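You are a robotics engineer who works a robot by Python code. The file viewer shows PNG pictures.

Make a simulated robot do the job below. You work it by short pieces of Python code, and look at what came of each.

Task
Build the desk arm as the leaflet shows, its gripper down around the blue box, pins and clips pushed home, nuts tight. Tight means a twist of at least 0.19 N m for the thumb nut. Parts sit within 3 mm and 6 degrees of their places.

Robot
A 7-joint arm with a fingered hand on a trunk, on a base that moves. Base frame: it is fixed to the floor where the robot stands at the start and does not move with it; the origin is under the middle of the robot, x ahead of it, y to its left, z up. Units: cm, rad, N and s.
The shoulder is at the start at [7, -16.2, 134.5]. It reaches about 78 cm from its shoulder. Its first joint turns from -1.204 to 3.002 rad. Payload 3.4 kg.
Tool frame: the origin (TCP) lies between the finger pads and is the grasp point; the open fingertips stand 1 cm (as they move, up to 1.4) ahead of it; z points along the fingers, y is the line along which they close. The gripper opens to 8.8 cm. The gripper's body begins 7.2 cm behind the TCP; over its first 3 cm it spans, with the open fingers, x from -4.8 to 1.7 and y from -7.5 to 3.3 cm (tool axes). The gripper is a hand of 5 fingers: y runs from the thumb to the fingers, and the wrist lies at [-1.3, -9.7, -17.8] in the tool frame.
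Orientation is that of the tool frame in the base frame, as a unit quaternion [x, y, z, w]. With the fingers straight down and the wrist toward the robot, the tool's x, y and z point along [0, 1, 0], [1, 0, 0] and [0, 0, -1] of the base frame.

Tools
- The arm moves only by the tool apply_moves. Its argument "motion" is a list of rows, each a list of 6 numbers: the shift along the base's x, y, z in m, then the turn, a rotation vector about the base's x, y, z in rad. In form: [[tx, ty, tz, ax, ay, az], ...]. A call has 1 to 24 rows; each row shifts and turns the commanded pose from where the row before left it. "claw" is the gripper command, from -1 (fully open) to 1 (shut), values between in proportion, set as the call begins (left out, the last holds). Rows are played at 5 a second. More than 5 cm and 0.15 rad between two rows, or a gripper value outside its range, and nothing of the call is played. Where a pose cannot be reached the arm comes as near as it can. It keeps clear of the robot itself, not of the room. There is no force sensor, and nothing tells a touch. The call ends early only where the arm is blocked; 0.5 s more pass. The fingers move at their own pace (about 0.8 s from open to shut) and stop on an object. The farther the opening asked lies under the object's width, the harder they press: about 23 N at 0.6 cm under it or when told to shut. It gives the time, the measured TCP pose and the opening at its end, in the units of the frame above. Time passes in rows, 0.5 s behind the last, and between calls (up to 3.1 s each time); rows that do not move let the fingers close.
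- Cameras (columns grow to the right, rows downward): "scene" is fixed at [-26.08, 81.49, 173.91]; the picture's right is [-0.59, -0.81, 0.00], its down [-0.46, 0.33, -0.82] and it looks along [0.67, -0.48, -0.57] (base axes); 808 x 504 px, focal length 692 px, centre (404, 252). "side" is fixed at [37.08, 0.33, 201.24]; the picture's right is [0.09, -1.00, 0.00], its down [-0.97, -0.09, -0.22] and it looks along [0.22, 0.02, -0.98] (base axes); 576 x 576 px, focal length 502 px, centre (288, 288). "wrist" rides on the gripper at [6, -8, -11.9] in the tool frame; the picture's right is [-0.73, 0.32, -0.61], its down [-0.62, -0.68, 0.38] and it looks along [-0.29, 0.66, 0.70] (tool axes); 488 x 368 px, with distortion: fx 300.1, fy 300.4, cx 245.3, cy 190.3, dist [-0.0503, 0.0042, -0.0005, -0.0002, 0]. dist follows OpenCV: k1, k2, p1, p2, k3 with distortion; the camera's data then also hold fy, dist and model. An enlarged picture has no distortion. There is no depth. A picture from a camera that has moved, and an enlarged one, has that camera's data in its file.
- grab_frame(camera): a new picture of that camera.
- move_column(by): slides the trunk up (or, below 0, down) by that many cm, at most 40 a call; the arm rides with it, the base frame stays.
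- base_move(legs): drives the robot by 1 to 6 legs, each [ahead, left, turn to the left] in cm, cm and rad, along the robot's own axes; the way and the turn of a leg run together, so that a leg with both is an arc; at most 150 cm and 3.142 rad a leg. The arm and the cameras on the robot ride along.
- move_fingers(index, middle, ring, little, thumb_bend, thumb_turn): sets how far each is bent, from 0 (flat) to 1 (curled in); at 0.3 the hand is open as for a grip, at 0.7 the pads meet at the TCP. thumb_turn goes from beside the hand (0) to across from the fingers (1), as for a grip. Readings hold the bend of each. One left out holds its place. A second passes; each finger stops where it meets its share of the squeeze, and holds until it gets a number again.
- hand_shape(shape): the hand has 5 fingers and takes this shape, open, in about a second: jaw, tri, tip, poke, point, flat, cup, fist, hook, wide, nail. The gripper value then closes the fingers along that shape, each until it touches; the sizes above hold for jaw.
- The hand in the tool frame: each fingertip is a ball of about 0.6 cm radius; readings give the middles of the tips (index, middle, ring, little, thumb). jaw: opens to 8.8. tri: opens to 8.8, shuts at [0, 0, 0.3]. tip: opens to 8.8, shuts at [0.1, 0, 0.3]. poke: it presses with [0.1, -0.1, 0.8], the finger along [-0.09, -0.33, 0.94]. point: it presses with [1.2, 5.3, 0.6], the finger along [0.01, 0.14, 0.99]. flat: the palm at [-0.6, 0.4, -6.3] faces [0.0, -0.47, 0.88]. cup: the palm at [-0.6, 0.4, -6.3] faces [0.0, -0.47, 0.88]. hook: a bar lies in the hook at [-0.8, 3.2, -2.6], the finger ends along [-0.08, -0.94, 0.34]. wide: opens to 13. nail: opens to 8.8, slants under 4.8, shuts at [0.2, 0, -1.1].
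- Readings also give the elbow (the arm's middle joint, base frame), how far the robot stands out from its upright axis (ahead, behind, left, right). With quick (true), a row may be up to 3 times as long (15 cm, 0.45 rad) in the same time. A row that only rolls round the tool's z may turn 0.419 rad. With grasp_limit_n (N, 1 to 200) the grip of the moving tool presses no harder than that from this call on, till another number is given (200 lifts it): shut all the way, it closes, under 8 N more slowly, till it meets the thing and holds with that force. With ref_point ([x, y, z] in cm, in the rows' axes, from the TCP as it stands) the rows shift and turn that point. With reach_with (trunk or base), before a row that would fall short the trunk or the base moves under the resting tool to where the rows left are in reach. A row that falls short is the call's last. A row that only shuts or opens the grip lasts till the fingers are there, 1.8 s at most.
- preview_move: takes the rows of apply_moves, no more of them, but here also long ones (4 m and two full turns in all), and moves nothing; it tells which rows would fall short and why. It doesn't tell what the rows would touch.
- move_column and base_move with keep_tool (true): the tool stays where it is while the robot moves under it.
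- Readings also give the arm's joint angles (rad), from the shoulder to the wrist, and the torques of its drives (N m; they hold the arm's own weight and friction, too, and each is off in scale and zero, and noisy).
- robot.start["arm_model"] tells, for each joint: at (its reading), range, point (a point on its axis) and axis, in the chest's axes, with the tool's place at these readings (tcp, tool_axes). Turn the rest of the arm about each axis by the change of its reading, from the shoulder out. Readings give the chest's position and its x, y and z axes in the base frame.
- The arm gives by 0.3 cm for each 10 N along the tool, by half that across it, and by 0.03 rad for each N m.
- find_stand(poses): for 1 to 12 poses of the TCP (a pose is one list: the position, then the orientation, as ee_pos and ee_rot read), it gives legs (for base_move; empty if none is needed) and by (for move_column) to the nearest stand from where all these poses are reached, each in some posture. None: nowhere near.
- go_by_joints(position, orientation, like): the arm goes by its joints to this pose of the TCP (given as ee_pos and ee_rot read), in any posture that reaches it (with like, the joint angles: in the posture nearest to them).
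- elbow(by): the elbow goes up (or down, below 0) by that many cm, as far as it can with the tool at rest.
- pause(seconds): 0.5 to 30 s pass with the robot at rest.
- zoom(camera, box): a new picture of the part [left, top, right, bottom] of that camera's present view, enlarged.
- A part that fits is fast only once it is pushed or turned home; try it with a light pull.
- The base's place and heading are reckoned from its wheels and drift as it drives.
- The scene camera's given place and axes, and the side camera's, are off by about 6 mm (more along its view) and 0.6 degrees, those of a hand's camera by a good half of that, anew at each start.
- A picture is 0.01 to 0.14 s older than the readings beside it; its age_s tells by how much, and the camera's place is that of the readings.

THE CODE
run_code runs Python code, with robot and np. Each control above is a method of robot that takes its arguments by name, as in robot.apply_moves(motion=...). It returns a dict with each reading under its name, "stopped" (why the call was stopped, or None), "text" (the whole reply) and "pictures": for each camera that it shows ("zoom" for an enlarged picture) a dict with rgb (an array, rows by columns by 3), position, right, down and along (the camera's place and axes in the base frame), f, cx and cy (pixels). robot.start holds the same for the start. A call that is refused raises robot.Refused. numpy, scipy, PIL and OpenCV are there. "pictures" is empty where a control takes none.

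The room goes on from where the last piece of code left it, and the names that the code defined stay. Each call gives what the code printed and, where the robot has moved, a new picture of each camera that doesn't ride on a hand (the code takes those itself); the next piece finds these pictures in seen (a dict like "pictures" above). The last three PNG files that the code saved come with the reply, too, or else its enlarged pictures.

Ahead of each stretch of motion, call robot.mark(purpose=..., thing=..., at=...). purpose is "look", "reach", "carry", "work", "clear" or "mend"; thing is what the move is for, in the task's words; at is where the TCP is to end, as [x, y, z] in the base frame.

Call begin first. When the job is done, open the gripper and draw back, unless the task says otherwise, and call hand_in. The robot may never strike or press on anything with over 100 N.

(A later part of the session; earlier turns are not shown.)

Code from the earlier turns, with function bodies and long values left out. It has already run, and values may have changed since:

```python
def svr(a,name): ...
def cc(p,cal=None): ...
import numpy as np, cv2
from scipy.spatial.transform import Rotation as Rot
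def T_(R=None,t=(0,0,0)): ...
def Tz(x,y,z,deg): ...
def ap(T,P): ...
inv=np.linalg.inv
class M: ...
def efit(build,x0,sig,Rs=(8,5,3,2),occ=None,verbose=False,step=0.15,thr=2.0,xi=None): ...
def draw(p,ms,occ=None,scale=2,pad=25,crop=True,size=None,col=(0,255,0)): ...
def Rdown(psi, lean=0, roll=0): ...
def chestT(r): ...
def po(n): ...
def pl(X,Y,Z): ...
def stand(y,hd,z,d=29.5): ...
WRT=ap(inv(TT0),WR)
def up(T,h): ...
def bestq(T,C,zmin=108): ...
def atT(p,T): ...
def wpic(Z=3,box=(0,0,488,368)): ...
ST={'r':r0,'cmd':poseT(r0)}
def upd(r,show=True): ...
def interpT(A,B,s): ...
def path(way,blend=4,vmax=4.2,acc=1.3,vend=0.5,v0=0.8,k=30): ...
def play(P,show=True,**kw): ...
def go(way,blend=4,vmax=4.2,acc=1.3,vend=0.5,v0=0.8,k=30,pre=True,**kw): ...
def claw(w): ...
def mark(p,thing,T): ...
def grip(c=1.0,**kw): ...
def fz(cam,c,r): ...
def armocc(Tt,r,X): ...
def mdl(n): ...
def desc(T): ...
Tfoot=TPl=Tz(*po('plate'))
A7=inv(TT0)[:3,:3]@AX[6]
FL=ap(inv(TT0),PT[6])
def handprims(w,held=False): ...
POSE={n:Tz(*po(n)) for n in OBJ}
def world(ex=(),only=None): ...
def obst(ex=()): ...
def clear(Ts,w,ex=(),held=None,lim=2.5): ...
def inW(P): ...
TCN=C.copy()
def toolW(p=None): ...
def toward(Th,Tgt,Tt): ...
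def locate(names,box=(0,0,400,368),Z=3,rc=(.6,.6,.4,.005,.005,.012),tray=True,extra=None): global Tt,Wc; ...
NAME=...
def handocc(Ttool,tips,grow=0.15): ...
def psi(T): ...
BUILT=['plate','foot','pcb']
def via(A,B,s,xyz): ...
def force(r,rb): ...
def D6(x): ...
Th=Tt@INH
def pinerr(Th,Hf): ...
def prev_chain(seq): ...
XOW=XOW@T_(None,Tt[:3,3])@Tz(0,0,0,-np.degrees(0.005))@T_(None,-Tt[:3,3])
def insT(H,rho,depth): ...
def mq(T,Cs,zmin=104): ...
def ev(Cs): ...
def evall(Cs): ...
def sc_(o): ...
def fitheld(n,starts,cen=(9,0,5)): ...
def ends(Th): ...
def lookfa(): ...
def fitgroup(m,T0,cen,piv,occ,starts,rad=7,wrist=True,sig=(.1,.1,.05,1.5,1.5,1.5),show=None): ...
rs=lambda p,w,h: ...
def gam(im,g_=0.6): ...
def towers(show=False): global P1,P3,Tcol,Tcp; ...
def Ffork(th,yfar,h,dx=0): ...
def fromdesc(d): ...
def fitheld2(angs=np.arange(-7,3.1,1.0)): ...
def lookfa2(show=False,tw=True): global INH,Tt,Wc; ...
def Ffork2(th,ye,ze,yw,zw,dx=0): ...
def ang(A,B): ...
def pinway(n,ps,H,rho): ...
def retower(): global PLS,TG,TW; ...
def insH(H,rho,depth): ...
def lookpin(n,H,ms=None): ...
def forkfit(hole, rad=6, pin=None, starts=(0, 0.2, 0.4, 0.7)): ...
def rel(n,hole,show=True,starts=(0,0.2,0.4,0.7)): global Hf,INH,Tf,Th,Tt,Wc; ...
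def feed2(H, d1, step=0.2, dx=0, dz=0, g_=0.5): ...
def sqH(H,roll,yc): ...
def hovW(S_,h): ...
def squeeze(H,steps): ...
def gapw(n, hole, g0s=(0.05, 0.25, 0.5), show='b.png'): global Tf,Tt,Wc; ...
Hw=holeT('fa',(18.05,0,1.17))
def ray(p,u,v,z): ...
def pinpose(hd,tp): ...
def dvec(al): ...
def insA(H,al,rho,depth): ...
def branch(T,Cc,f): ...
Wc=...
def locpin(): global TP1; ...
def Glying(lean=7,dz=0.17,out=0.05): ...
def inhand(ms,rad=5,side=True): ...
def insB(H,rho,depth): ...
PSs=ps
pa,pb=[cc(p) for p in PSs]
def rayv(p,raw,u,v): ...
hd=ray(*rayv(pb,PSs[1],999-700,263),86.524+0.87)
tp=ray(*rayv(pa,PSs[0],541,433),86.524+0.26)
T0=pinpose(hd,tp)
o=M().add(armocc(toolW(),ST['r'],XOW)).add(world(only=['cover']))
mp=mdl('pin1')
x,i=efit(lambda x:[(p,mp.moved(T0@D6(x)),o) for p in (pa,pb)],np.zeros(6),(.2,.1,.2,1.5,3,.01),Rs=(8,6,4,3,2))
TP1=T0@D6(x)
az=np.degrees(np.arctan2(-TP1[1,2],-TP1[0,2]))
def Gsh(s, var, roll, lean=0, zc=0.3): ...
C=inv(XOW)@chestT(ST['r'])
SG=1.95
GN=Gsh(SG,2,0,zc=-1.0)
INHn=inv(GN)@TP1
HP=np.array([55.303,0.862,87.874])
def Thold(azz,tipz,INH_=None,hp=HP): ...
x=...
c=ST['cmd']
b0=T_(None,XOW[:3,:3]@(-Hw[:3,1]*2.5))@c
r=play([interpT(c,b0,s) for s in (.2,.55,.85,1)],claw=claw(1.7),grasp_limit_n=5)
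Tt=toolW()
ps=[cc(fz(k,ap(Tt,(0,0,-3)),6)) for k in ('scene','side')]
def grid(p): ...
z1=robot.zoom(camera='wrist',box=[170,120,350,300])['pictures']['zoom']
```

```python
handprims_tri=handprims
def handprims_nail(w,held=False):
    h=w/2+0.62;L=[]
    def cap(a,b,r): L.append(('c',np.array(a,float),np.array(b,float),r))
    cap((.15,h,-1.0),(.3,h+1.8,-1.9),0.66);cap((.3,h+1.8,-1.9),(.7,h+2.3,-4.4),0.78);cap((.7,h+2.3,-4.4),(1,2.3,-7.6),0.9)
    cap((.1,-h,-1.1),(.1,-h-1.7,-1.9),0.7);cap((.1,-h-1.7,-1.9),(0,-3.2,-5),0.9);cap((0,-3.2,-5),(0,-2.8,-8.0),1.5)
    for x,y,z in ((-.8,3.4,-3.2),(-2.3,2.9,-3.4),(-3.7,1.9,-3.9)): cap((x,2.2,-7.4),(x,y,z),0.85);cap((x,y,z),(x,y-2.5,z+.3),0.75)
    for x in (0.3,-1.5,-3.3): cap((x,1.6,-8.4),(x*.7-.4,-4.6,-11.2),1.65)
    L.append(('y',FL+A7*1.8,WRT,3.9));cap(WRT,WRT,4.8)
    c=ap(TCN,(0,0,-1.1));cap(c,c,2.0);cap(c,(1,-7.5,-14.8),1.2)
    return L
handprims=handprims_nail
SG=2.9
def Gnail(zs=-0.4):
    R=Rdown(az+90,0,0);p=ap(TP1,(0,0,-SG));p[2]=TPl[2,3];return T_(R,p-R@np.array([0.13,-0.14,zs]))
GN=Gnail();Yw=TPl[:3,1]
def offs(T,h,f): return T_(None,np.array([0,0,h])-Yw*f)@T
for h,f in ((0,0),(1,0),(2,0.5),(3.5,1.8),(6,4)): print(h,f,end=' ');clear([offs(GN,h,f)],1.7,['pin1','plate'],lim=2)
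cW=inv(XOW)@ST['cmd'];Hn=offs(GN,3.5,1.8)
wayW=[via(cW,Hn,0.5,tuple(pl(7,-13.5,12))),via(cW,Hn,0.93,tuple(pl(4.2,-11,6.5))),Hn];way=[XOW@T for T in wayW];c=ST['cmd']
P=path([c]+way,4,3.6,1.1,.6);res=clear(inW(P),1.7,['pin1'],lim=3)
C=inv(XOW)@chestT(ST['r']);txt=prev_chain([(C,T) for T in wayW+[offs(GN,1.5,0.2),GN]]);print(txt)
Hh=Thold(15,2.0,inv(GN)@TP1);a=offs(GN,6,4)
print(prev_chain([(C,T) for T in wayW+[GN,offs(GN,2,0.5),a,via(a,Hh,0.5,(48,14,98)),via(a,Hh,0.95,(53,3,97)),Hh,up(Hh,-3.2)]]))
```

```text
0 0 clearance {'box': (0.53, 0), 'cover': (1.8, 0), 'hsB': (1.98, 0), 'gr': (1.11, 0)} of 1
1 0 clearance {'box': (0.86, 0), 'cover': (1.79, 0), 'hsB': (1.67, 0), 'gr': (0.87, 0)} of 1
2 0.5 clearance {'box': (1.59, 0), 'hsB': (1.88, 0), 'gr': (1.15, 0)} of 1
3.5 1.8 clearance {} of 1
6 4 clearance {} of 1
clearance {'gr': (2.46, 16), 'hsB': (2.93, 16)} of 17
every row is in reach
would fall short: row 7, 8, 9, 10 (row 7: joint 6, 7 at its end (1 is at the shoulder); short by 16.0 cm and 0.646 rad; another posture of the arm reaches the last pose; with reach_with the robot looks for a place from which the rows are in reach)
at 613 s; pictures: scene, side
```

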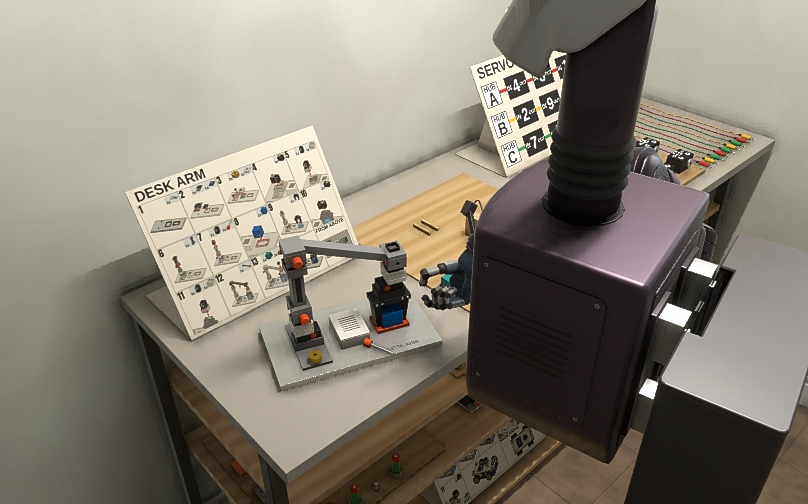

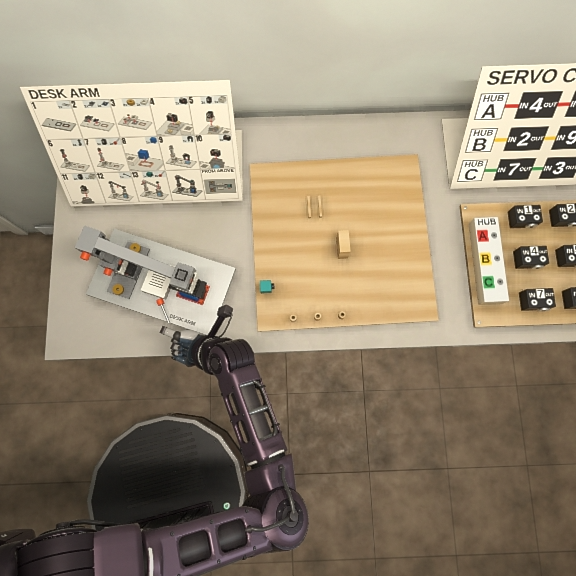

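```python
pre=[(C,T) for T in wayW+[GN,offs(GN,2,0.5),a]]
I0=inv(GN)@TP1
for azz in (10,25):
  Hh=Thold(azz,2.0,I0)
  for nm,Rm in (('a',Rdown(-45,0,0)),('b',Rdown(-30,0,0)),('c',Rdown(-45,0,25)),('d',Rdown(-30,15,20)),('e',Rdown(-50,20,10))):
    Tm=T_(Rm,(53,12,96));seq=[Tm,via(Tm,Hh,0.5,(53.5,5,96.5)),Hh,up(Hh,-3.2)]
    print(azz,nm,round(ang(a,Tm)+ang(Tm,Hh)),prev_chain(pre+[(C,T) for T in seq])[:110])
```

```text
10 a 106 every row is in reach
10 b 126 would fall short: row 8 (row 8: joint 7 at its end (1 is at the shoulder); short by 1.5 cm and 0.175 rad; anot
10 c 97 every row is in reach
10 d 117 every row is in reach
10 e 102 would fall short: row 7, 8 (row 7: joint 3, 6, 7 at its end (1 is at the shoulder); short by 9.4 cm and 0.209 
25 a 102 would fall short: row 8 (row 8: joint 7 at its end (1 is at the shoulder); short by 1.7 cm and 0.192 rad; anot
25 b 121 would fall short: row 8 (row 8: joint 7 at its end (1 is at the shoulder); short by 1.9 cm and 0.209 rad; anot
25 c 91 would fall short: row 8 (row 8: joint 7 at its end (1 is at the shoulder); short by 5.0 cm and 0.367 rad; anot
25 d 111 would fall short: row 8 (row 8: joint 7 at its end (1 is at the shoulder); short by 4.6 cm and 0.401 rad; anot
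25 e 100 would fall short: row 7, 8 (row 7: joint 3, 6, 7 at its end (1 is at the shoulder); short by 9.4 cm and 0.209
at 613 s; pictures: scene, side
```

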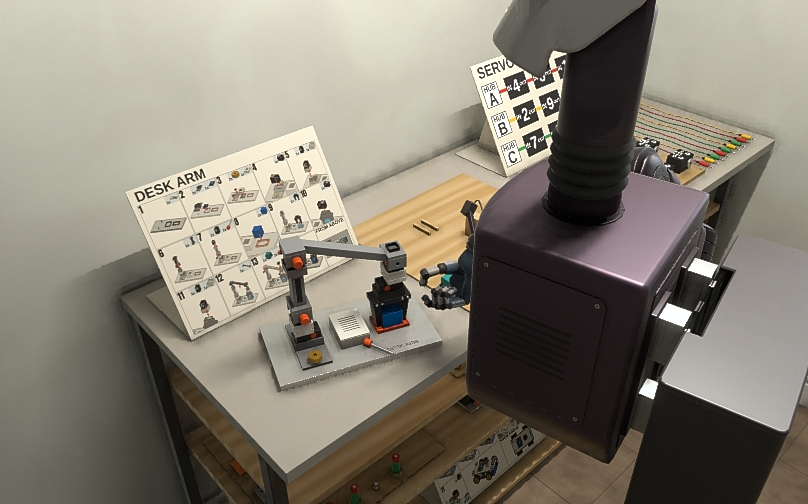

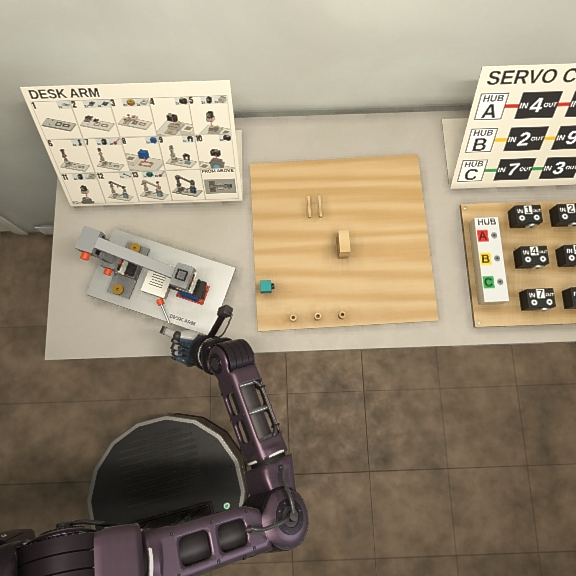

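```python
r=go(way,blend=4,vmax=3.6,acc=1.1,vend=.6);print(r['fingertips'],r['gripper_width'])
def locpin2():
    global TP1,az
    locate(BUILT,box=(0,0,360,368),Z=3,tray=False,extra=mdl('pin1').moved(TP1),rc=(.4,.4,.3,.004,.004,.008))
    p=atT(Wc,Tt@TCN);ho=handocc(Tt,ST['r']['fingertips'],0.15);T0=TP1
    o=M().add(armocc(Tt,ST['r'],XOW)).add(world(only=['cover']));sc_p=cc(fz('scene',ap(T0,(0,0,-3)),4))
    x,i=efit(lambda x:[(p,mdl('pin1').moved(T0@D6(x)),ho),(sc_p,mdl('pin1').moved(T0@D6(x)),o)],np.zeros(6),(.15,.03,.15,.5,2,.01),Rs=(6,4,3,2));TP1=T0@D6(x);print('pin shift',x.round(3),i['n'],round(i['inl'],2))
    tips=ap(Tt,np.array(ST['r']['fingertips']));print('index, thumb in pin frame (across, up, along)',ap(inv(TP1),tips[[0,4]]).round(2).tolist(),'height over plate',(tips[[0,4],2]-TPl[2,3]).round(2))
    az=np.degrees(np.arctan2(-TP1[1,2],-TP1[0,2]));POSE['pin1']=TP1
locpin2()
```

```text
preview: every row is in reach
t 617.7 stop None pos [53.15, 30.13, 89.46] w 1.55 q [1.232, 0.55, -2.15, 1.51, 0.909, -1.4, 2.742] elb [43.62, 19.52, 125.81]
  rows 17 meas-cmd [ 0.024 -0.018 -0.032] [ 0.005 -0.     0.002]
[[0.23, 1.43, -1.01], [-0.73, -0.26, -3.9], [-2.12, -0.61, -4.59], [-2.94, -0.72, -5.19], [0.21, -1.53, -1.09]] 1.55
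fit cam [-0.001  0.012 -0.007 -0.003  0.001 -0.002] part [0. 0. 0. 0. 0. 0.] n [1437] med 0.56 inl 0.75 sd [0. 0. 0. 0. 0. 0.]
tool [  52.66    30.917   89.517 -179.919   -0.01    28.617] resid [ 0.146  0.136 -0.064 -0.208  0.021 -0.426]
pin shift [ 0.021  0.007  0.019  0.143 -0.141  0.   ] [103, 87] 0.74
index, thumb in pin frame (across, up, along) [[-0.39, 3.48, -3.6], [2.57, 3.56, -3.6]] height over plate [4.   4.09]
at 618 s; pictures: scene, side, a.png
```

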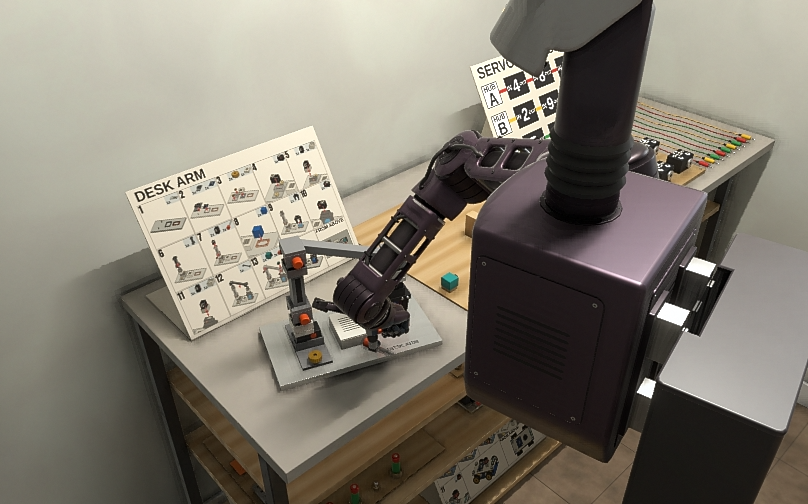

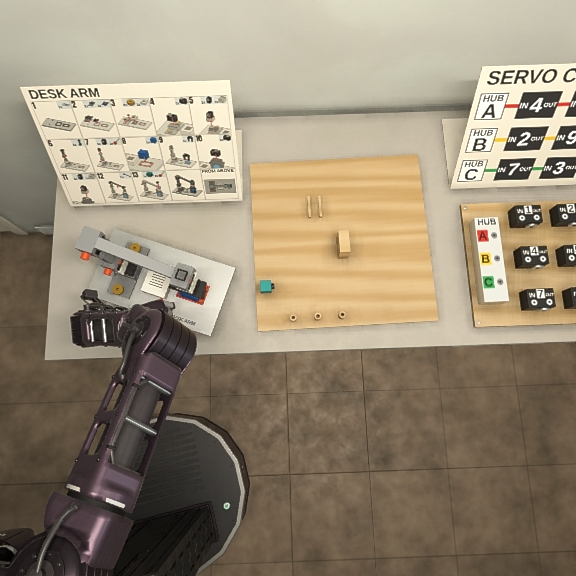

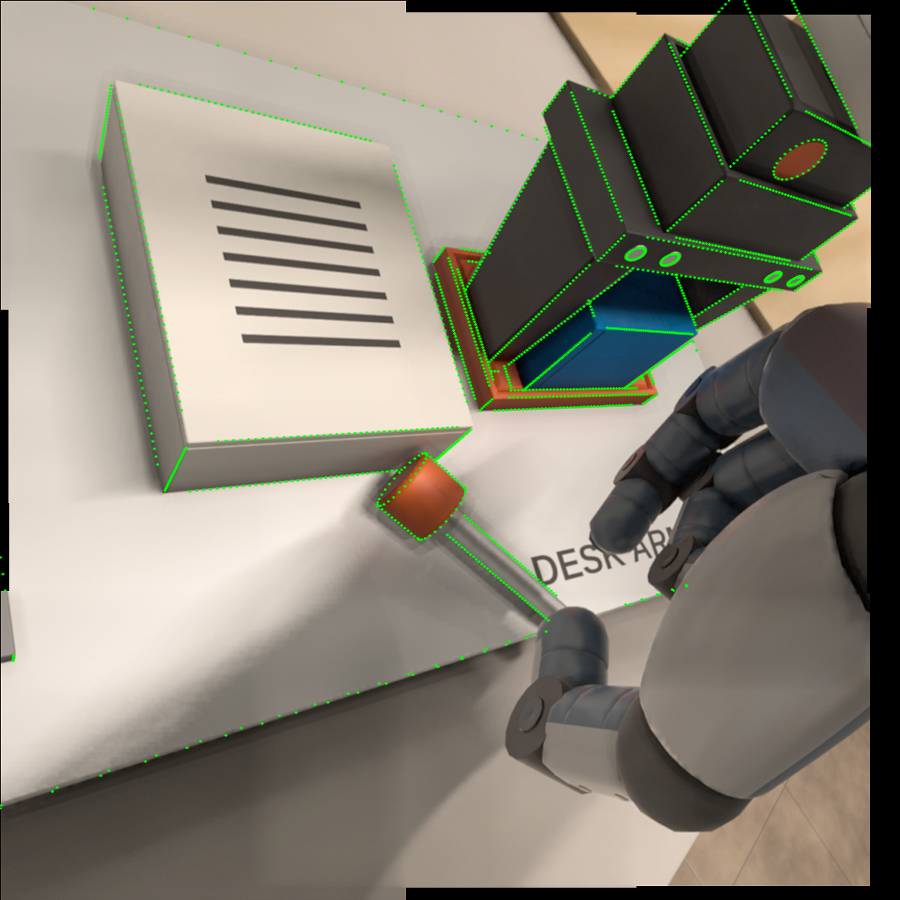

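```python
def Gnail(zs=-0.4):
    R=Rdown(az+90,0,0);p=ap(TP1,(0,0,-SG));p[2]=TPl[2,3];return T_(R,p-R@np.array([0.18,-0.07,zs]))
GN=Gnail();RB=ST['r']
r=go([toward(Tt,offs(GN,1.6,0.25),Tt),toward(Tt,offs(GN,0.3,0),Tt)],blend=1.0,vmax=1.3,vend=0.3)
locpin2()
```

```text
preview: every row is in reach
t 618.9 stop None pos [54.76, 29.69, 86.26] w 1.55 q [1.155, 0.497, -2.142, 1.325, 0.89, -1.311, 2.676] elb [42.84, 20.86, 123.45]
  rows 4 meas-cmd [ 0.137  0.002 -0.138] [-0.    -0.003  0.007]
fit cam [-0.005 -0.032 -0.013 -0.     0.002  0.001] part [0. 0. 0. 0. 0. 0.] n [841] med 0.43 inl 0.78 sd [0. 0. 0. 0. 0. 0.]
tool [ 54.25   30.435  86.323 179.818  -0.021  29.151] resid [ 0.11   0.081 -0.04  -0.082  0.105 -0.269]
pin shift [ 0.003 -0.001  0.012 -0.039  0.387  0.   ] [77, 39] 0.68
index, thumb in pin frame (across, up, along) [[-1.56, 0.18, -2.79], [1.4, 0.26, -2.8]] height over plate [0.81 0.88]
at 619 s; pictures: scene, side, a.png
```

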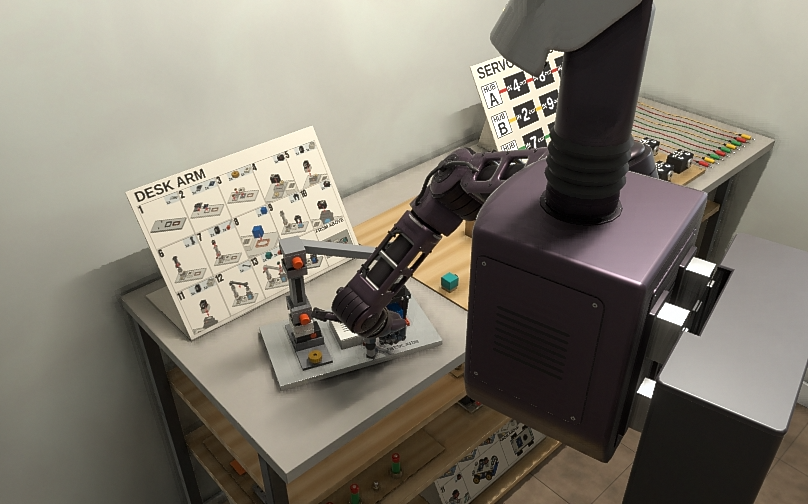

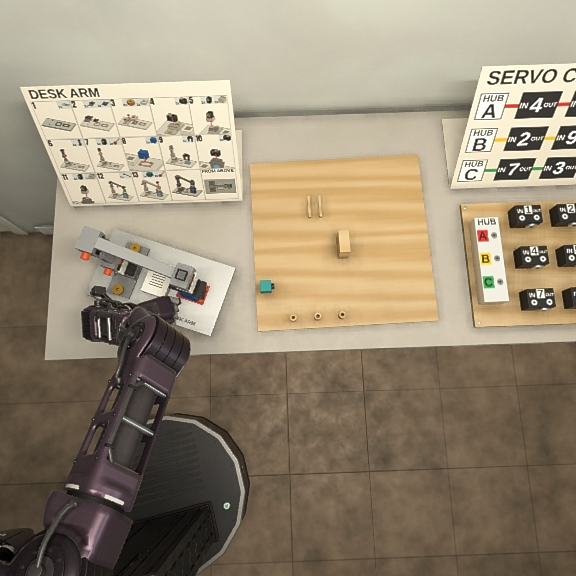

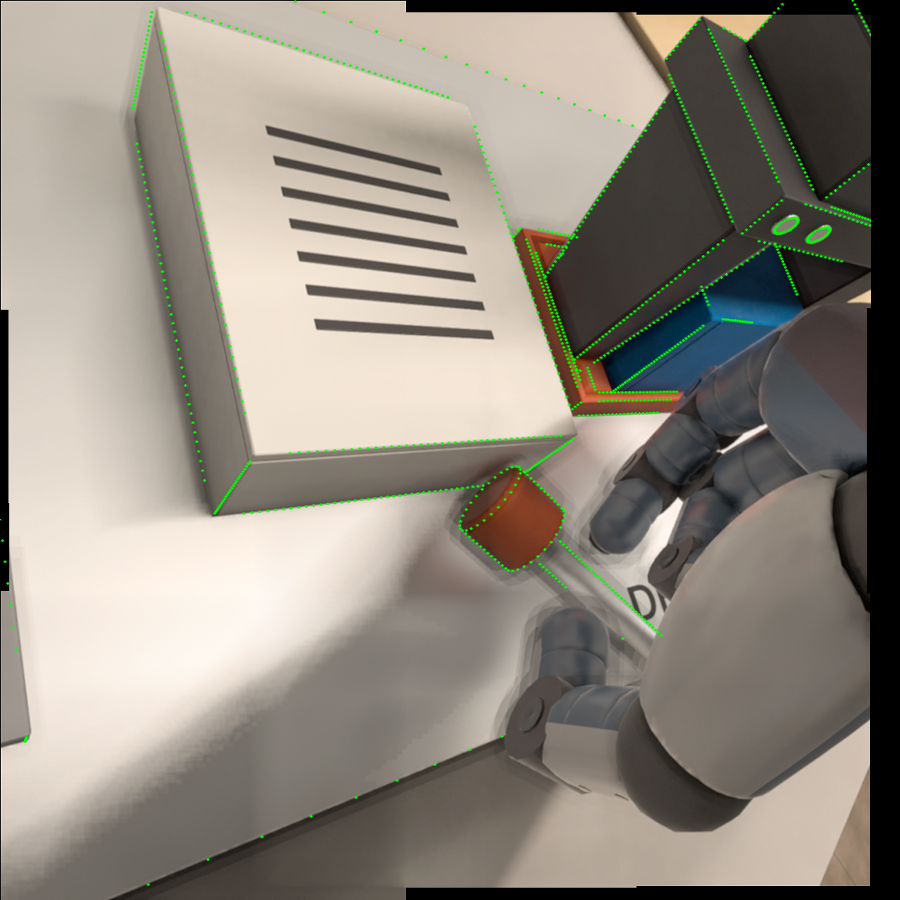

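```python
c=ST['cmd'];v=XOW[:3,:3]@(np.array([TP1[0,0],TP1[1,0],0])*0.07)+np.array([0,0,-0.27]);RB=ST['r']
r=play([T_(None,v*.6)@c,T_(None,v)@c]);force(r,RB)
r=grip(grasp_limit_n=5)
locpin2();INH=inv(Tt)@TP1;print('grip point in hand',ap(INH,(0,0,-SG)).round(2),'axis',(-INH[:3,2]).round(3))
z1=robot.zoom(camera='wrist',box=[180,160,300,280])['pictures']['zoom'];s1=fz('scene',ap(TP1,(0,0,-3)),4)
svr(gam(np.hstack([rs(z1,700,700),rs(s1,700,700)])),'b.png')
```

```text
t 619.7 stop None pos [54.93, 29.89, 86.09] w 1.65 q [1.147, 0.49, -2.14, 1.311, 0.888, -1.307, 2.674] elb [42.89, 21.2, 123.16]
  rows 2 meas-cmd [ 0.34   0.141 -0.038] [ 0.    -0.005  0.007]
force on things (N) [-0.2  0.6 -1.1] moment [-0.02  0.04 -0.  ]
t 621.2 stop None pos [54.92, 29.89, 86.08] w 0.12 q [1.147, 0.49, -2.14, 1.311, 0.888, -1.307, 2.674] elb [42.57, 21.21, 122.99]
  tips [[0.38, 0.48, -0.99], [-0.66, -0.34, -4.38], [-2.12, -0.6, -5.02], [-2.96, -0.72, -5.41], [0.22, -0.85, -1.19]]
fit cam [-0.006 -0.048 -0.009 -0.002  0.003  0.001] part [0. 0. 0. 0. 0. 0.] n [783] med 0.40 inl 0.77 sd [0. 0. 0. 0. 0. 0.]
tool [ 54.216  30.543  86.055 179.786  -0.063  29.163] resid [-0.004 -0.007 -0.116 -0.112  0.103 -0.278]
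pin shift [ 0.114 -0.004  0.018  0.083  1.293 -0.   ] [42, 24] 0.53
index, thumb in pin frame (across, up, along) [[-0.55, -0.12, -2.68], [0.78, 0.09, -2.79]] height over plate [0.52 0.72]
grip point in hand [ 0.13 -0.06 -1.09] axis [-0.994  0.022  0.104]
at 621 s; pictures: scene, side, a.png, b.png
```

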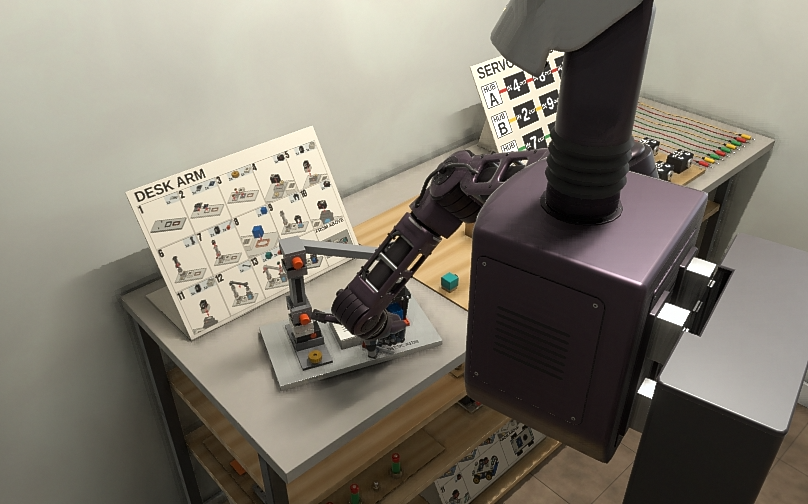

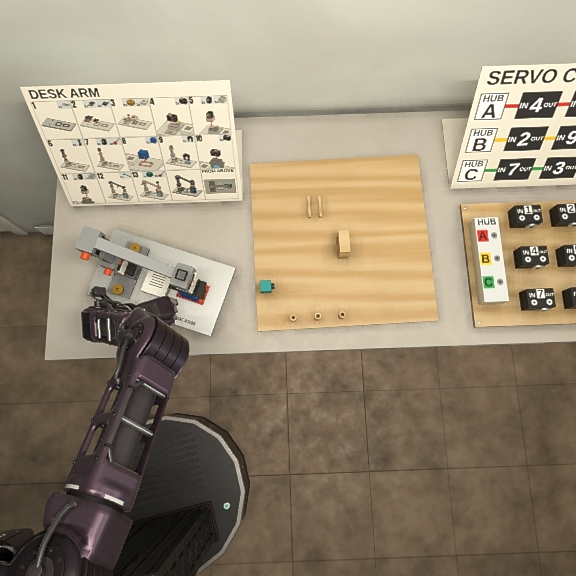

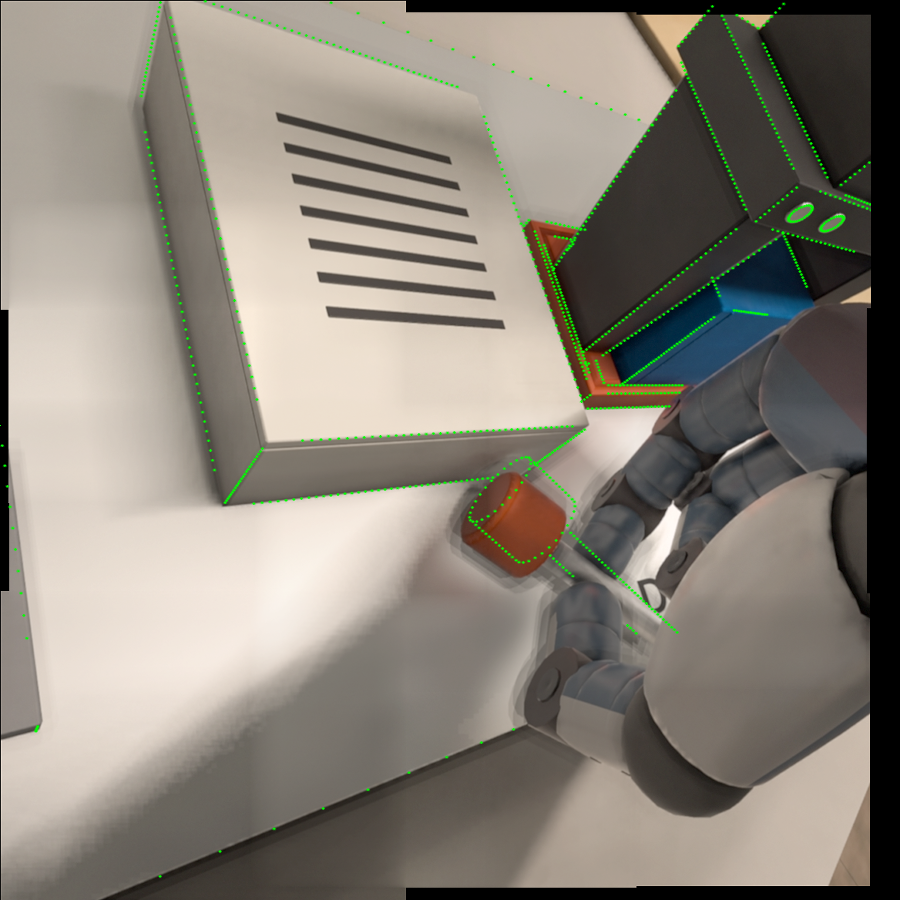

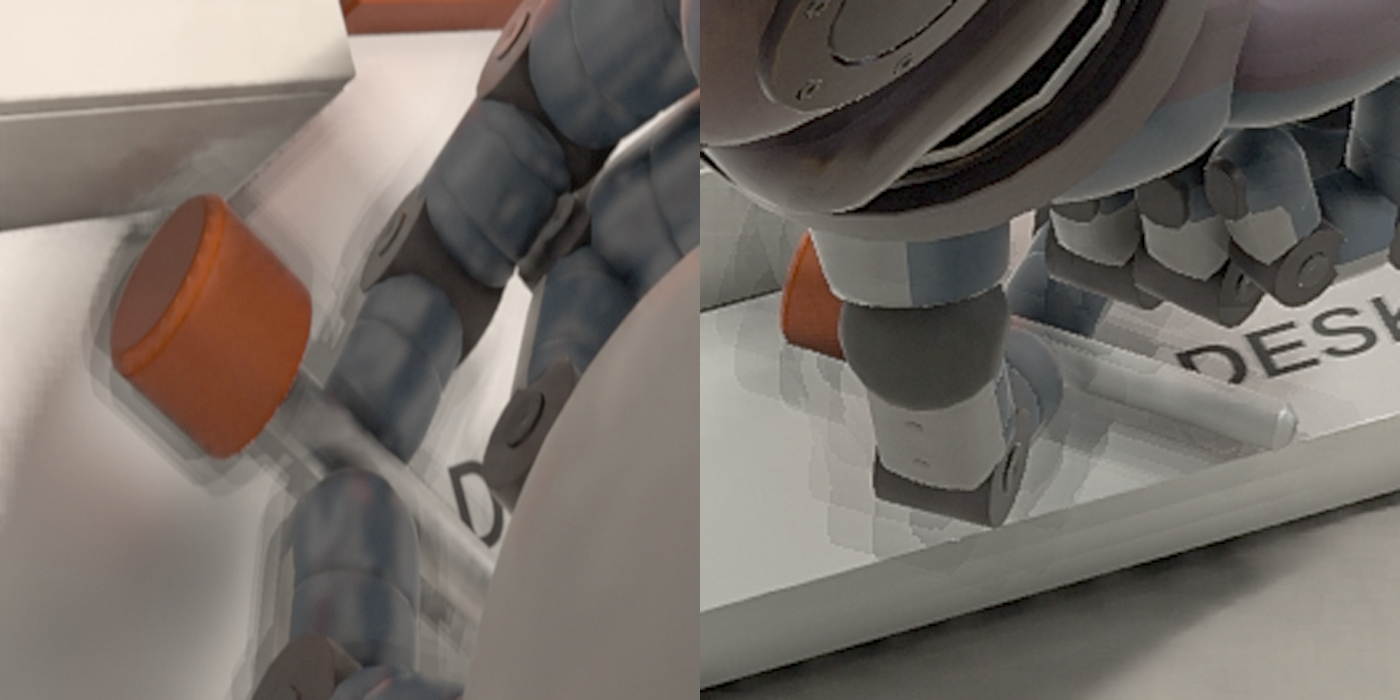

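```python
c=ST['cmd'];Yb=XOW[:3,:3]@Yw
r=play([T_(None,np.array([0,0,h])-Yb*f)@c for h,f in ((0.8,0),(1.6,0.2),(2.4,0.8),(3.2,1.8),(3.7,2.6))]);print(r['fingertips'])
def fitpin(starts,cams=('scene','side'),ms=None,box=(120,100,340,330),show='a.png'):
    global Wc,Tt,Th,INH
    Wc=wpic(4,box);Tt=toolW(Wc) if ms is None else Tt
    p=atT(Wc,Tt@TCN);ho=handocc(Tt,ST['r']['fingertips'],0.1);o=M().add(armocc(Tt,ST['r'],XOW));m=mdl('pin1');Tg=Tt@INH@T_(None,(0,0,-SG))
    ps=[(p,ho)]+[(cc(fz(k,Tg[:3,3],4.5)),o) for k in cams];out=[]
    for s in starts:
        X=lambda x:Tg@D6(np.array(s,float))@D6(x)@T_(None,(0,0,SG))
        x,i=efit(lambda x:[(q,m.moved(X(x)),oo) for q,oo in ps],np.zeros(6),(.12,.12,.2,3,3,.01),Rs=(9,6,4,3,2));out.append((sum(i['n'])*i['inl'],X(x),i['n'],i['inl']))
    out.sort(key=lambda a:-a[0])
    for a_ in out[:2]: I_=inv(Tt)@a_[1];print(round(a_[0]),a_[2],round(a_[3],2),'grip pt',ap(I_,(0,0,-SG)).round(2),'axis',(-I_[:3,2]).round(3))
    Th=out[0][1];INH=inv(Tt)@Th
    if show: svr(np.hstack([cv2.resize(draw(q,m.moved(Th),occ=oo,crop=False,size=500),(500,500)) for q,oo in ps]),show)
fitpin([(0,0,0,a_,b_,0) for a_ in (-5,0,5) for b_ in (-10,-5,0,5,10)],cams=('scene',))
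```

```text
t 622.6 stop None pos [52.14, 30.5, 89.74] w 0.13 q [1.25, 0.541, -2.187, 1.56, 0.908, -1.414, 2.794] elb [43.63, 19.73, 125.89]
  rows 5 meas-cmd [ 0.069  0.107 -0.088] [ 0.001 -0.003  0.01 ]
[[0.3, 0.58, -0.99], [-0.68, -0.21, -4.77], [-2.06, -0.43, -5.41], [-3.1, -0.49, -5.86], [0.22, -0.85, -1.19]]
112 [87, 40] 0.88 grip pt [ 0.12 -0.11 -1.01] axis [-0.993  0.087  0.083]
111 [87, 40] 0.87 grip pt [ 0.12 -0.12 -1.02] axis [-0.993  0.085  0.08 ]
at 623 s; pictures: scene, side, a.png
```

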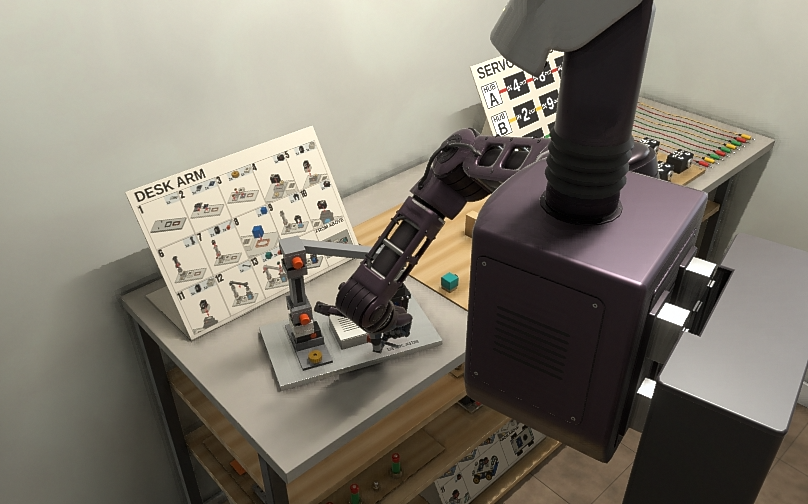

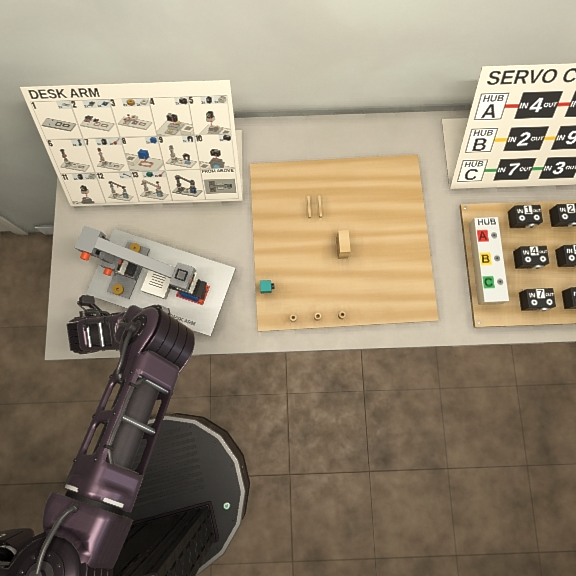

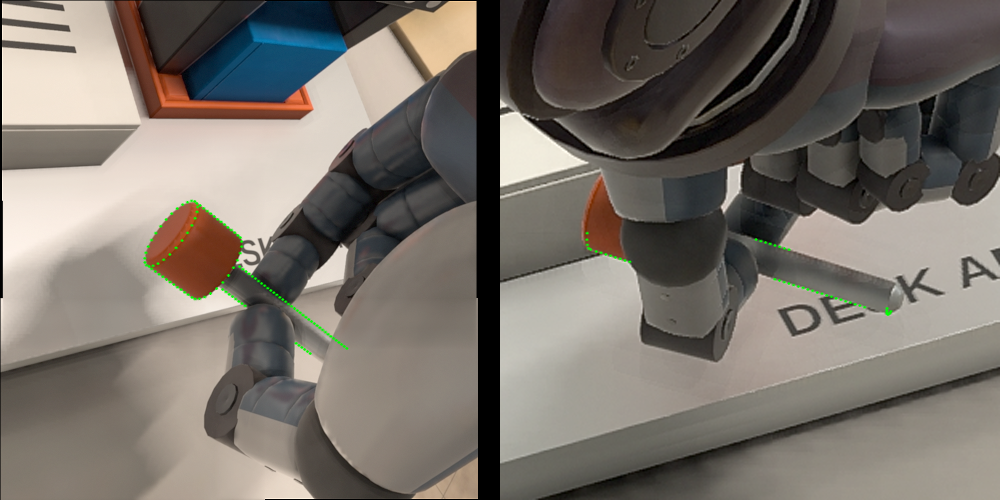

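```python
import inspect
C=inv(XOW)@chestT(ST['r'])
Hh=Thold(10,2.0,INH)
Tm=T_(Rdown(-45,0,25),(53,12,96))
seq=[offs(GN,6,4),Tm,via(Tm,Hh,0.5,(53.5,5,96.5)),Hh,up(Hh,-3.2)]
print(prev_chain([(C,T) for T in seq]))
print(desc(inv(XOW)@ST['cmd']).round(2),desc(GN).round(2))
for T in seq: print(desc(T).round(2))
print(INH.round(3))
print(ST['r']['fingertips'],ST['r']['joint_angles'] if 'joint_angles' in ST['r'] else ST['r'].keys())
from PIL import Image
for k,f in (('scene','a.png'),('side','b.png'),('wrist','c.png')):
    p=robot.grab_frame(camera=k)['pictures'][k];Image.fromarray(p['rgb']).resize((p['rgb'].shape[1]*3//2,p['rgb'].shape[0]*3//2)).save(f)
```

```text
every row is in reach
[ 51.43  31.05  89.96 179.92   0.01  29.01] [ 54.16  30.48  86.12 180.     0.    28.74]
[ 50.27  31.41  92.12 180.     0.    28.74]
[ 53.  12.  96. 180. -25.  45.]
[ 53.5    5.    96.5  176.01 -55.43  30.01]
[  56.3     0.94   92.76 -133.58  -83.07  -36.42]
[  56.3     0.94   89.56 -133.58  -83.07  -36.42]
[[-0.087 -0.083  0.993  3.002]
 [-0.996  0.002 -0.087 -0.368]
 [ 0.005 -0.997 -0.083 -1.251]
 [ 0.     0.     0.     1.   ]]
[[0.3, 0.58, -0.99], [-0.68, -0.21, -4.77], [-2.06, -0.43, -5.41], [-3.1, -0.49, -5.86], [0.22, -0.85, -1.19]] dict_keys(['stopped', 'text', 'time', 'ee_pos', 'ee_rot', 'gripper_width', 'shape', 'bend', 'fingertips', 'joint angles', 'joint torques', 'elbow', "joints allow a turn about the tool's z of", 'trunk travel left (down, up)', 'robot x, y, heading', 'stands out', 'chest position', 'chest axes', 'pictures'])
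at 623 s; pictures: scene, side, a.png, b.png, c.png
```

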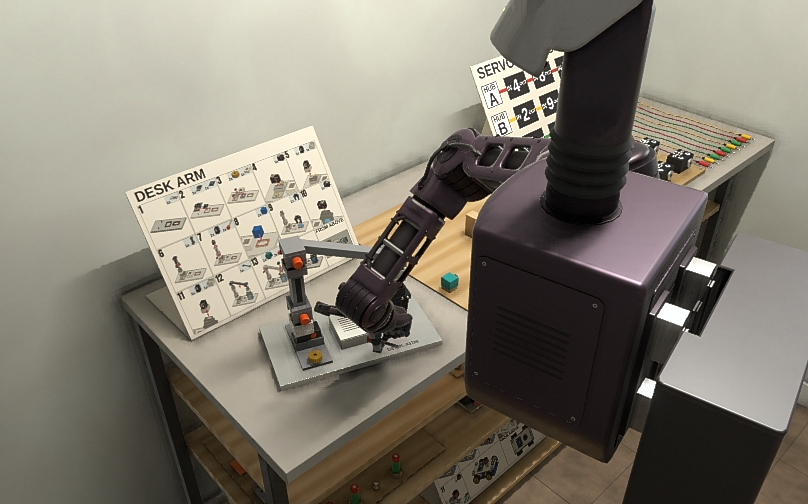

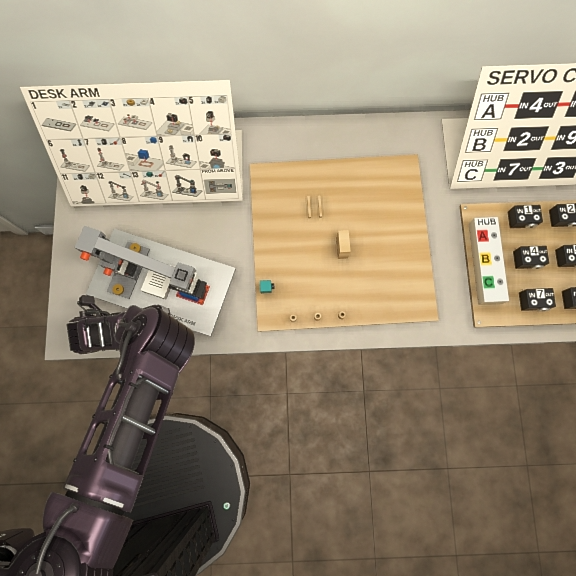

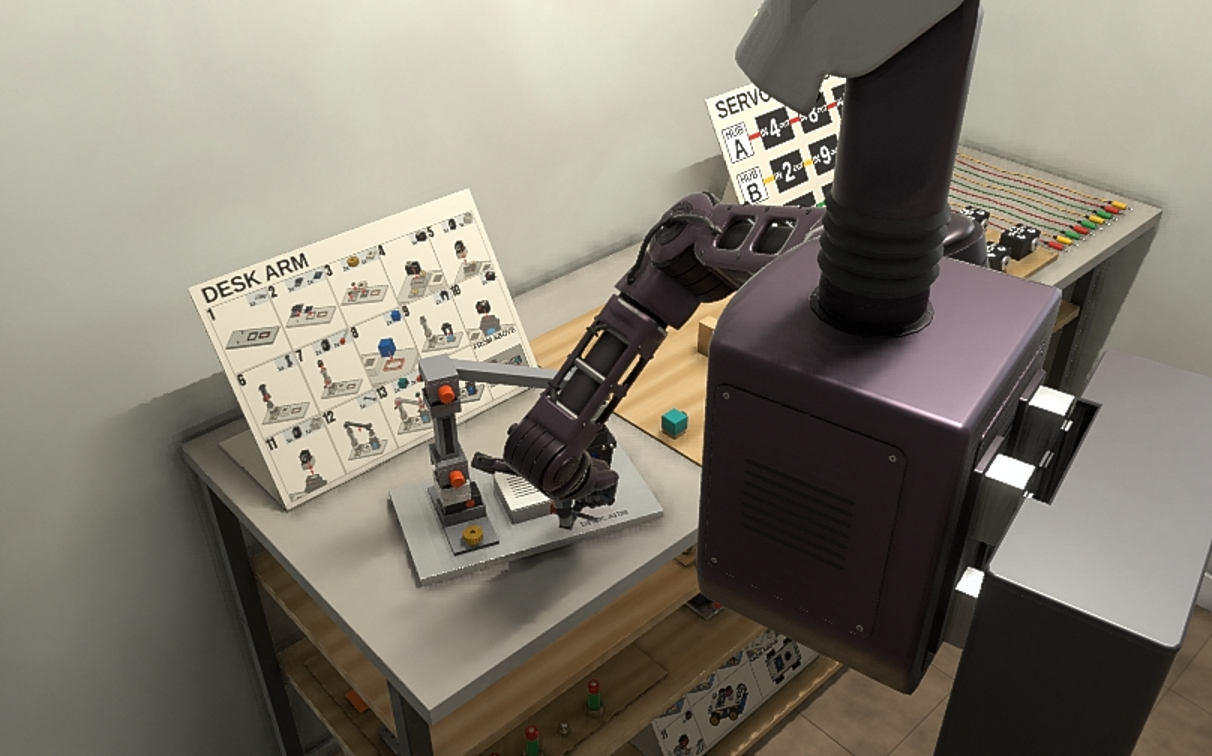

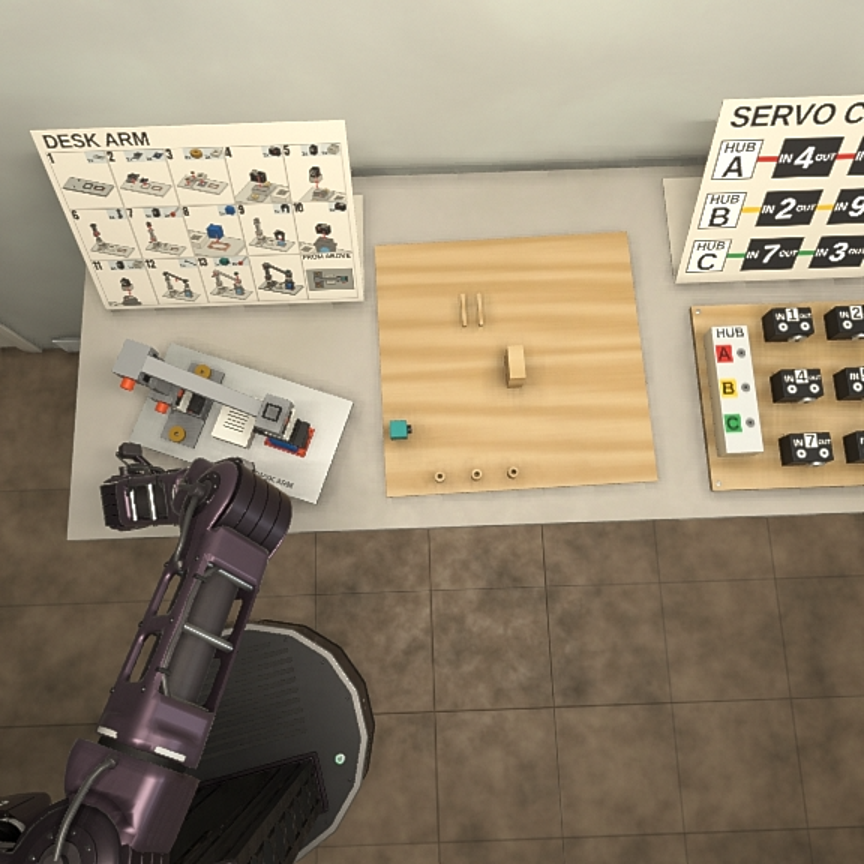

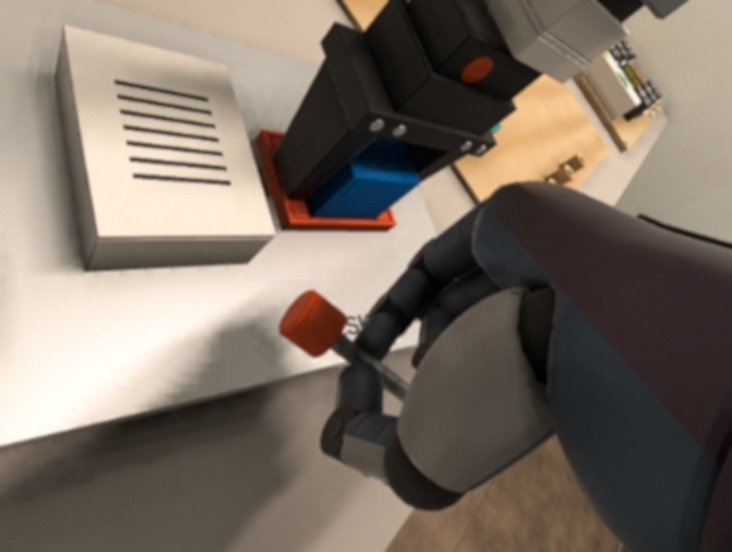

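```python
def dirT(H,phi,depth,I_=None):
    I_=INH if I_ is None else I_
    # pin z = -Y ; tool z about straight down, leaned by phi toward +X
    zt=-H[:3,1];zd=-np.cos(np.radians(phi))*H[:3,2]+np.sin(np.radians(phi))*H[:3,0]
    zp=inv(I_)[:3,2].copy();zp[2]=0;zp/=np.linalg.norm(zp)   # tool z in pin frame, across the axis
    A_=np.c_[zp,np.cross([0,0,1],zp),[0,0,1]];B_=np.c_[zd,np.cross(zt,zd),zt]
    return T_(B_@A_.T,H[:3,3]+zt*(3.54+depth))@inv(I_)
import io,contextlib
for phi in (-120,-100,-80,-60,-40,-20,0,20,40,60,80,100):
    out=[]
    for d in (6.0,3.8):
        T=dirT(Hw,phi,d)
        try:
            m_,q_,e_=bestq(T,C);out.append((round(float(m_),2),q_.round(1).tolist()))
        except Exception as e: out.append(None)
    print(phi,out);clear([dirT(Hw,phi,3.8)],0.3,['pin1'])
```

```text
-120 [None, None]
clearance {'plate': (-1.52, 0), 'cp1': (-0.38, 0), 'hsB': (1.58, 0), 'ps3': (-0.03, 0), 'fa': (-0.3, 0), 'gr': (1.99, 0)} of 1
-100 [None, None]
clearance {'cp1': (0.47, 0), 'ps3': (0.26, 0), 'fa': (-0.14, 0)} of 1
-80 [(-0.21, [0.2, 0.7, -0.5, 0.7, 0.0, 1.6, 0.9]), None]
clearance {'cp1': (1.4, 0), 'ps3': (0.14, 0), 'fa': (-0.33, 0)} of 1
-60 [(0.26, [0.1, 0.9, -0.5, 1.1, -0.0, 1.2, 0.9]), (0.2, [0.2, 0.9, -0.6, 1.0, -0.0, 1.2, 0.9])]
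clearance {'cp1': (1.79, 0), 'ps3': (-0.01, 0), 'fa': (-0.59, 0)} of 1
-40 [(0.66, [0.2, 1.2, -0.8, 1.4, 0.1, 0.7, 0.9]), (0.61, [0.4, 1.2, -1.0, 1.3, 0.0, 0.8, 0.9])]
clearance {'cp1': (2.07, 0), 'ps3': (0.25, 0), 'fa': (-0.48, 0)} of 1
-20 [(0.86, [0.3, 1.3, -0.8, 1.7, -0.7, 0.5, 1.6]), (0.94, [0.8, 1.3, -1.5, 1.5, -0.3, 0.5, 1.3])]
clearance {'cp1': (2.38, 0), 'ps3': (0.5, 0), 'fa': (-0.45, 0)} of 1
0 [(0.74, [0.8, 1.3, -1.2, 1.8, 1.6, -0.6, -0.7]), (0.84, [1.1, 1.3, -1.6, 1.7, 1.8, -0.5, -0.8])]
clearance {'cp1': (2.44, 0), 'ps3': (0.54, 0), 'fa': (-0.33, 0)} of 1
20 [(0.59, [1.4, 1.2, -2.0, 1.8, 1.3, -0.8, -0.2]), (0.59, [1.5, 1.1, -2.0, 1.7, 1.4, -0.8, -0.3])]
clearance {'cp1': (2.26, 0), 'ps3': (0.25, 0), 'fa': (-0.58, 0)} of 1
40 [(0.36, [1.6, 0.9, -2.2, 1.7, 1.3, -1.0, -0.1]), (0.37, [1.6, 0.9, -2.2, 1.6, 1.4, -1.0, -0.2])]
clearance {'cp1': (1.98, 0), 'ps3': (0.02, 0), 'fa': (-0.7, 0)} of 1
60 [(0.18, [1.6, 0.6, -2.4, 1.6, 1.5, -1.2, -0.0]), (0.18, [1.6, 0.6, -2.4, 1.5, 1.5, -1.2, -0.1])]
clearance {'cp1': (1.22, 0), 'ps3': (0.14, 0), 'fa': (-1.22, 0)} of 1
80 [(0.01, [1.6, 0.4, -2.5, 1.3, 1.6, -1.4, -0.1]), (0.02, [1.5, 0.4, -2.5, 1.2, 1.7, -1.4, -0.2])]
clearance {'cp1': (0.37, 0), 'hsB': (1.62, 0), 'ps1': (2.2, 0), 'ps3': (0.28, 0), 'fa': (-0.68, 0), 'pin0': (2.14, 0)} of 1
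100 [(-0.19, [1.4, 0.1, -2.7, 0.9, 1.8, -1.6, -0.3]), (-0.2, [1.4, 0.1, -2.7, 0.8, 1.8, -1.6, -0.4])]
clearance {'cp1': (-0.54, 0), 'hsB': (0.78, 0), 'ps1': (-1.4, 0), 'ps3': (-0.15, 0), 'col': (-0.51, 0), 'fa': (-1.85, 0), 'gr': (2.13, 0), 'pin0': (-3.08, 0)} of 1
at 623 s; pictures: none, as the robot has not moved
```

```python
print(Hh.round(3))
way=[XOW@T for T in seq[:4]]
P=path([ST['cmd']]+way,5,3.2,1.0,.4)
print(len(P));clear(inW(P),0.3,['pin1'],lim=4)
print(list(obst(['pin1']).keys()))
for tz in (0,-0.6,-1.0,-1.4):
    T=Thold(10,tz,INH);print(tz);clear([T],0.3,['pin1'])
    L=handprims(0.3)
    print(' lowest',[ (round(min(ap(T,a)[2],ap(T,b_)[2])-r_,2), ap(T,b_)[:2].round(1).tolist()) for k,a,b_,r_ in L if min(ap(T,a)[2],ap(T,b_)[2])-r_<87])
print(po('tray'))
pz=fz('side',HP,9);svr(cv2.resize(pz['rgb'],(700,700)),'a.png')
def backz(p,u,v,z):
    d=np.array(p['along'])+np.array(p['right'])*(u-p['cx'])/p['f']+np.array(p['down'])*(v-p['cy'])/p['f'];o=np.array(p['position']);return o+d*(z-o[2])/d[2]
p=cc(robot.grab_frame(camera='side')['pictures']['side'])
print('table edge',backz(p,290,353,85.25),'tray edge',backz(p,290,329,85.73))
```

```text
[[ 0.097  0.169  0.981 56.301]
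 [-0.072 -0.982  0.177  0.937]
 [ 0.993 -0.087 -0.083 92.757]
 [ 0.     0.     0.     1.   ]]
21
clearance {'cp1': (3.0, 3), 'hsB': (3.8, 3), 'ps3': (3.48, 3), 'fa': (3.14, 3), 'gr': (3.59, 3)} of 21
['leaf', 'leaf2', 'block', 'plate', 'foot', 'box', 'cover', 'cp1', 'hsA', 'hsB', 'ps1', 'ps2', 'ps3', 'cp2', 'col', 'fa', 'gr', 'cam', 'pcb', 'nut0', 'nut1', 'pin0', 'pin2']
0
clearance {} of 1
 lowest [(np.float64(86.39), [52.4, -1.4]), (np.float64(86.49), [52.3, 1.2]), (np.float64(86.39), [44.3, 3.7])]
-0.6
clearance {} of 1
 lowest [(np.float64(85.79), [52.4, -1.4]), (np.float64(85.89), [52.3, 1.2]), (np.float64(85.79), [44.3, 3.7]), (np.float64(86.46), [37.1, 7.4]), (np.float64(86.43), [37.1, 7.4])]
-1.0
clearance {} of 1
 lowest [(np.float64(86.65), [53.2, -2.3]), (np.float64(86.75), [53.1, 0.2]), (np.float64(85.39), [52.4, -1.4]), (np.float64(85.49), [52.3, 1.2]), (np.float64(85.39), [44.3, 3.7]), (np.float64(86.06), [37.1, 7.4]), (np.float64(86.03), [37.1, 7.4])]
-1.4
clearance {} of 1
 lowest [(np.float64(86.25), [53.2, -2.3]), (np.float64(86.35), [53.1, 0.2]), (np.float64(84.99), [52.4, -1.4]), (np.float64(85.09), [52.3, 1.2]), (np.float64(86.78), [44.4, 3.6]), (np.float64(84.99), [44.3, 3.7]), (np.float64(85.66), [37.1, 7.4]), (np.float64(85.63), [37.1, 7.4])]
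[75.611 -8.922 85.627  8.42 ]
Traceback (most recent call last):
  File "code271", line 14, in <module>
    p=cc(robot.grab_frame(camera='side')['pictures']['side'])
  File "code9", line 30, in cc
    d=(cal or CAL)[p['cam']]; q=dict(p); R=Rot.from_rotvec(d[3:]).as_matrix()
                   ~^^^^^^^
KeyError: 'cam'
at 623 s; pictures: a.png
```

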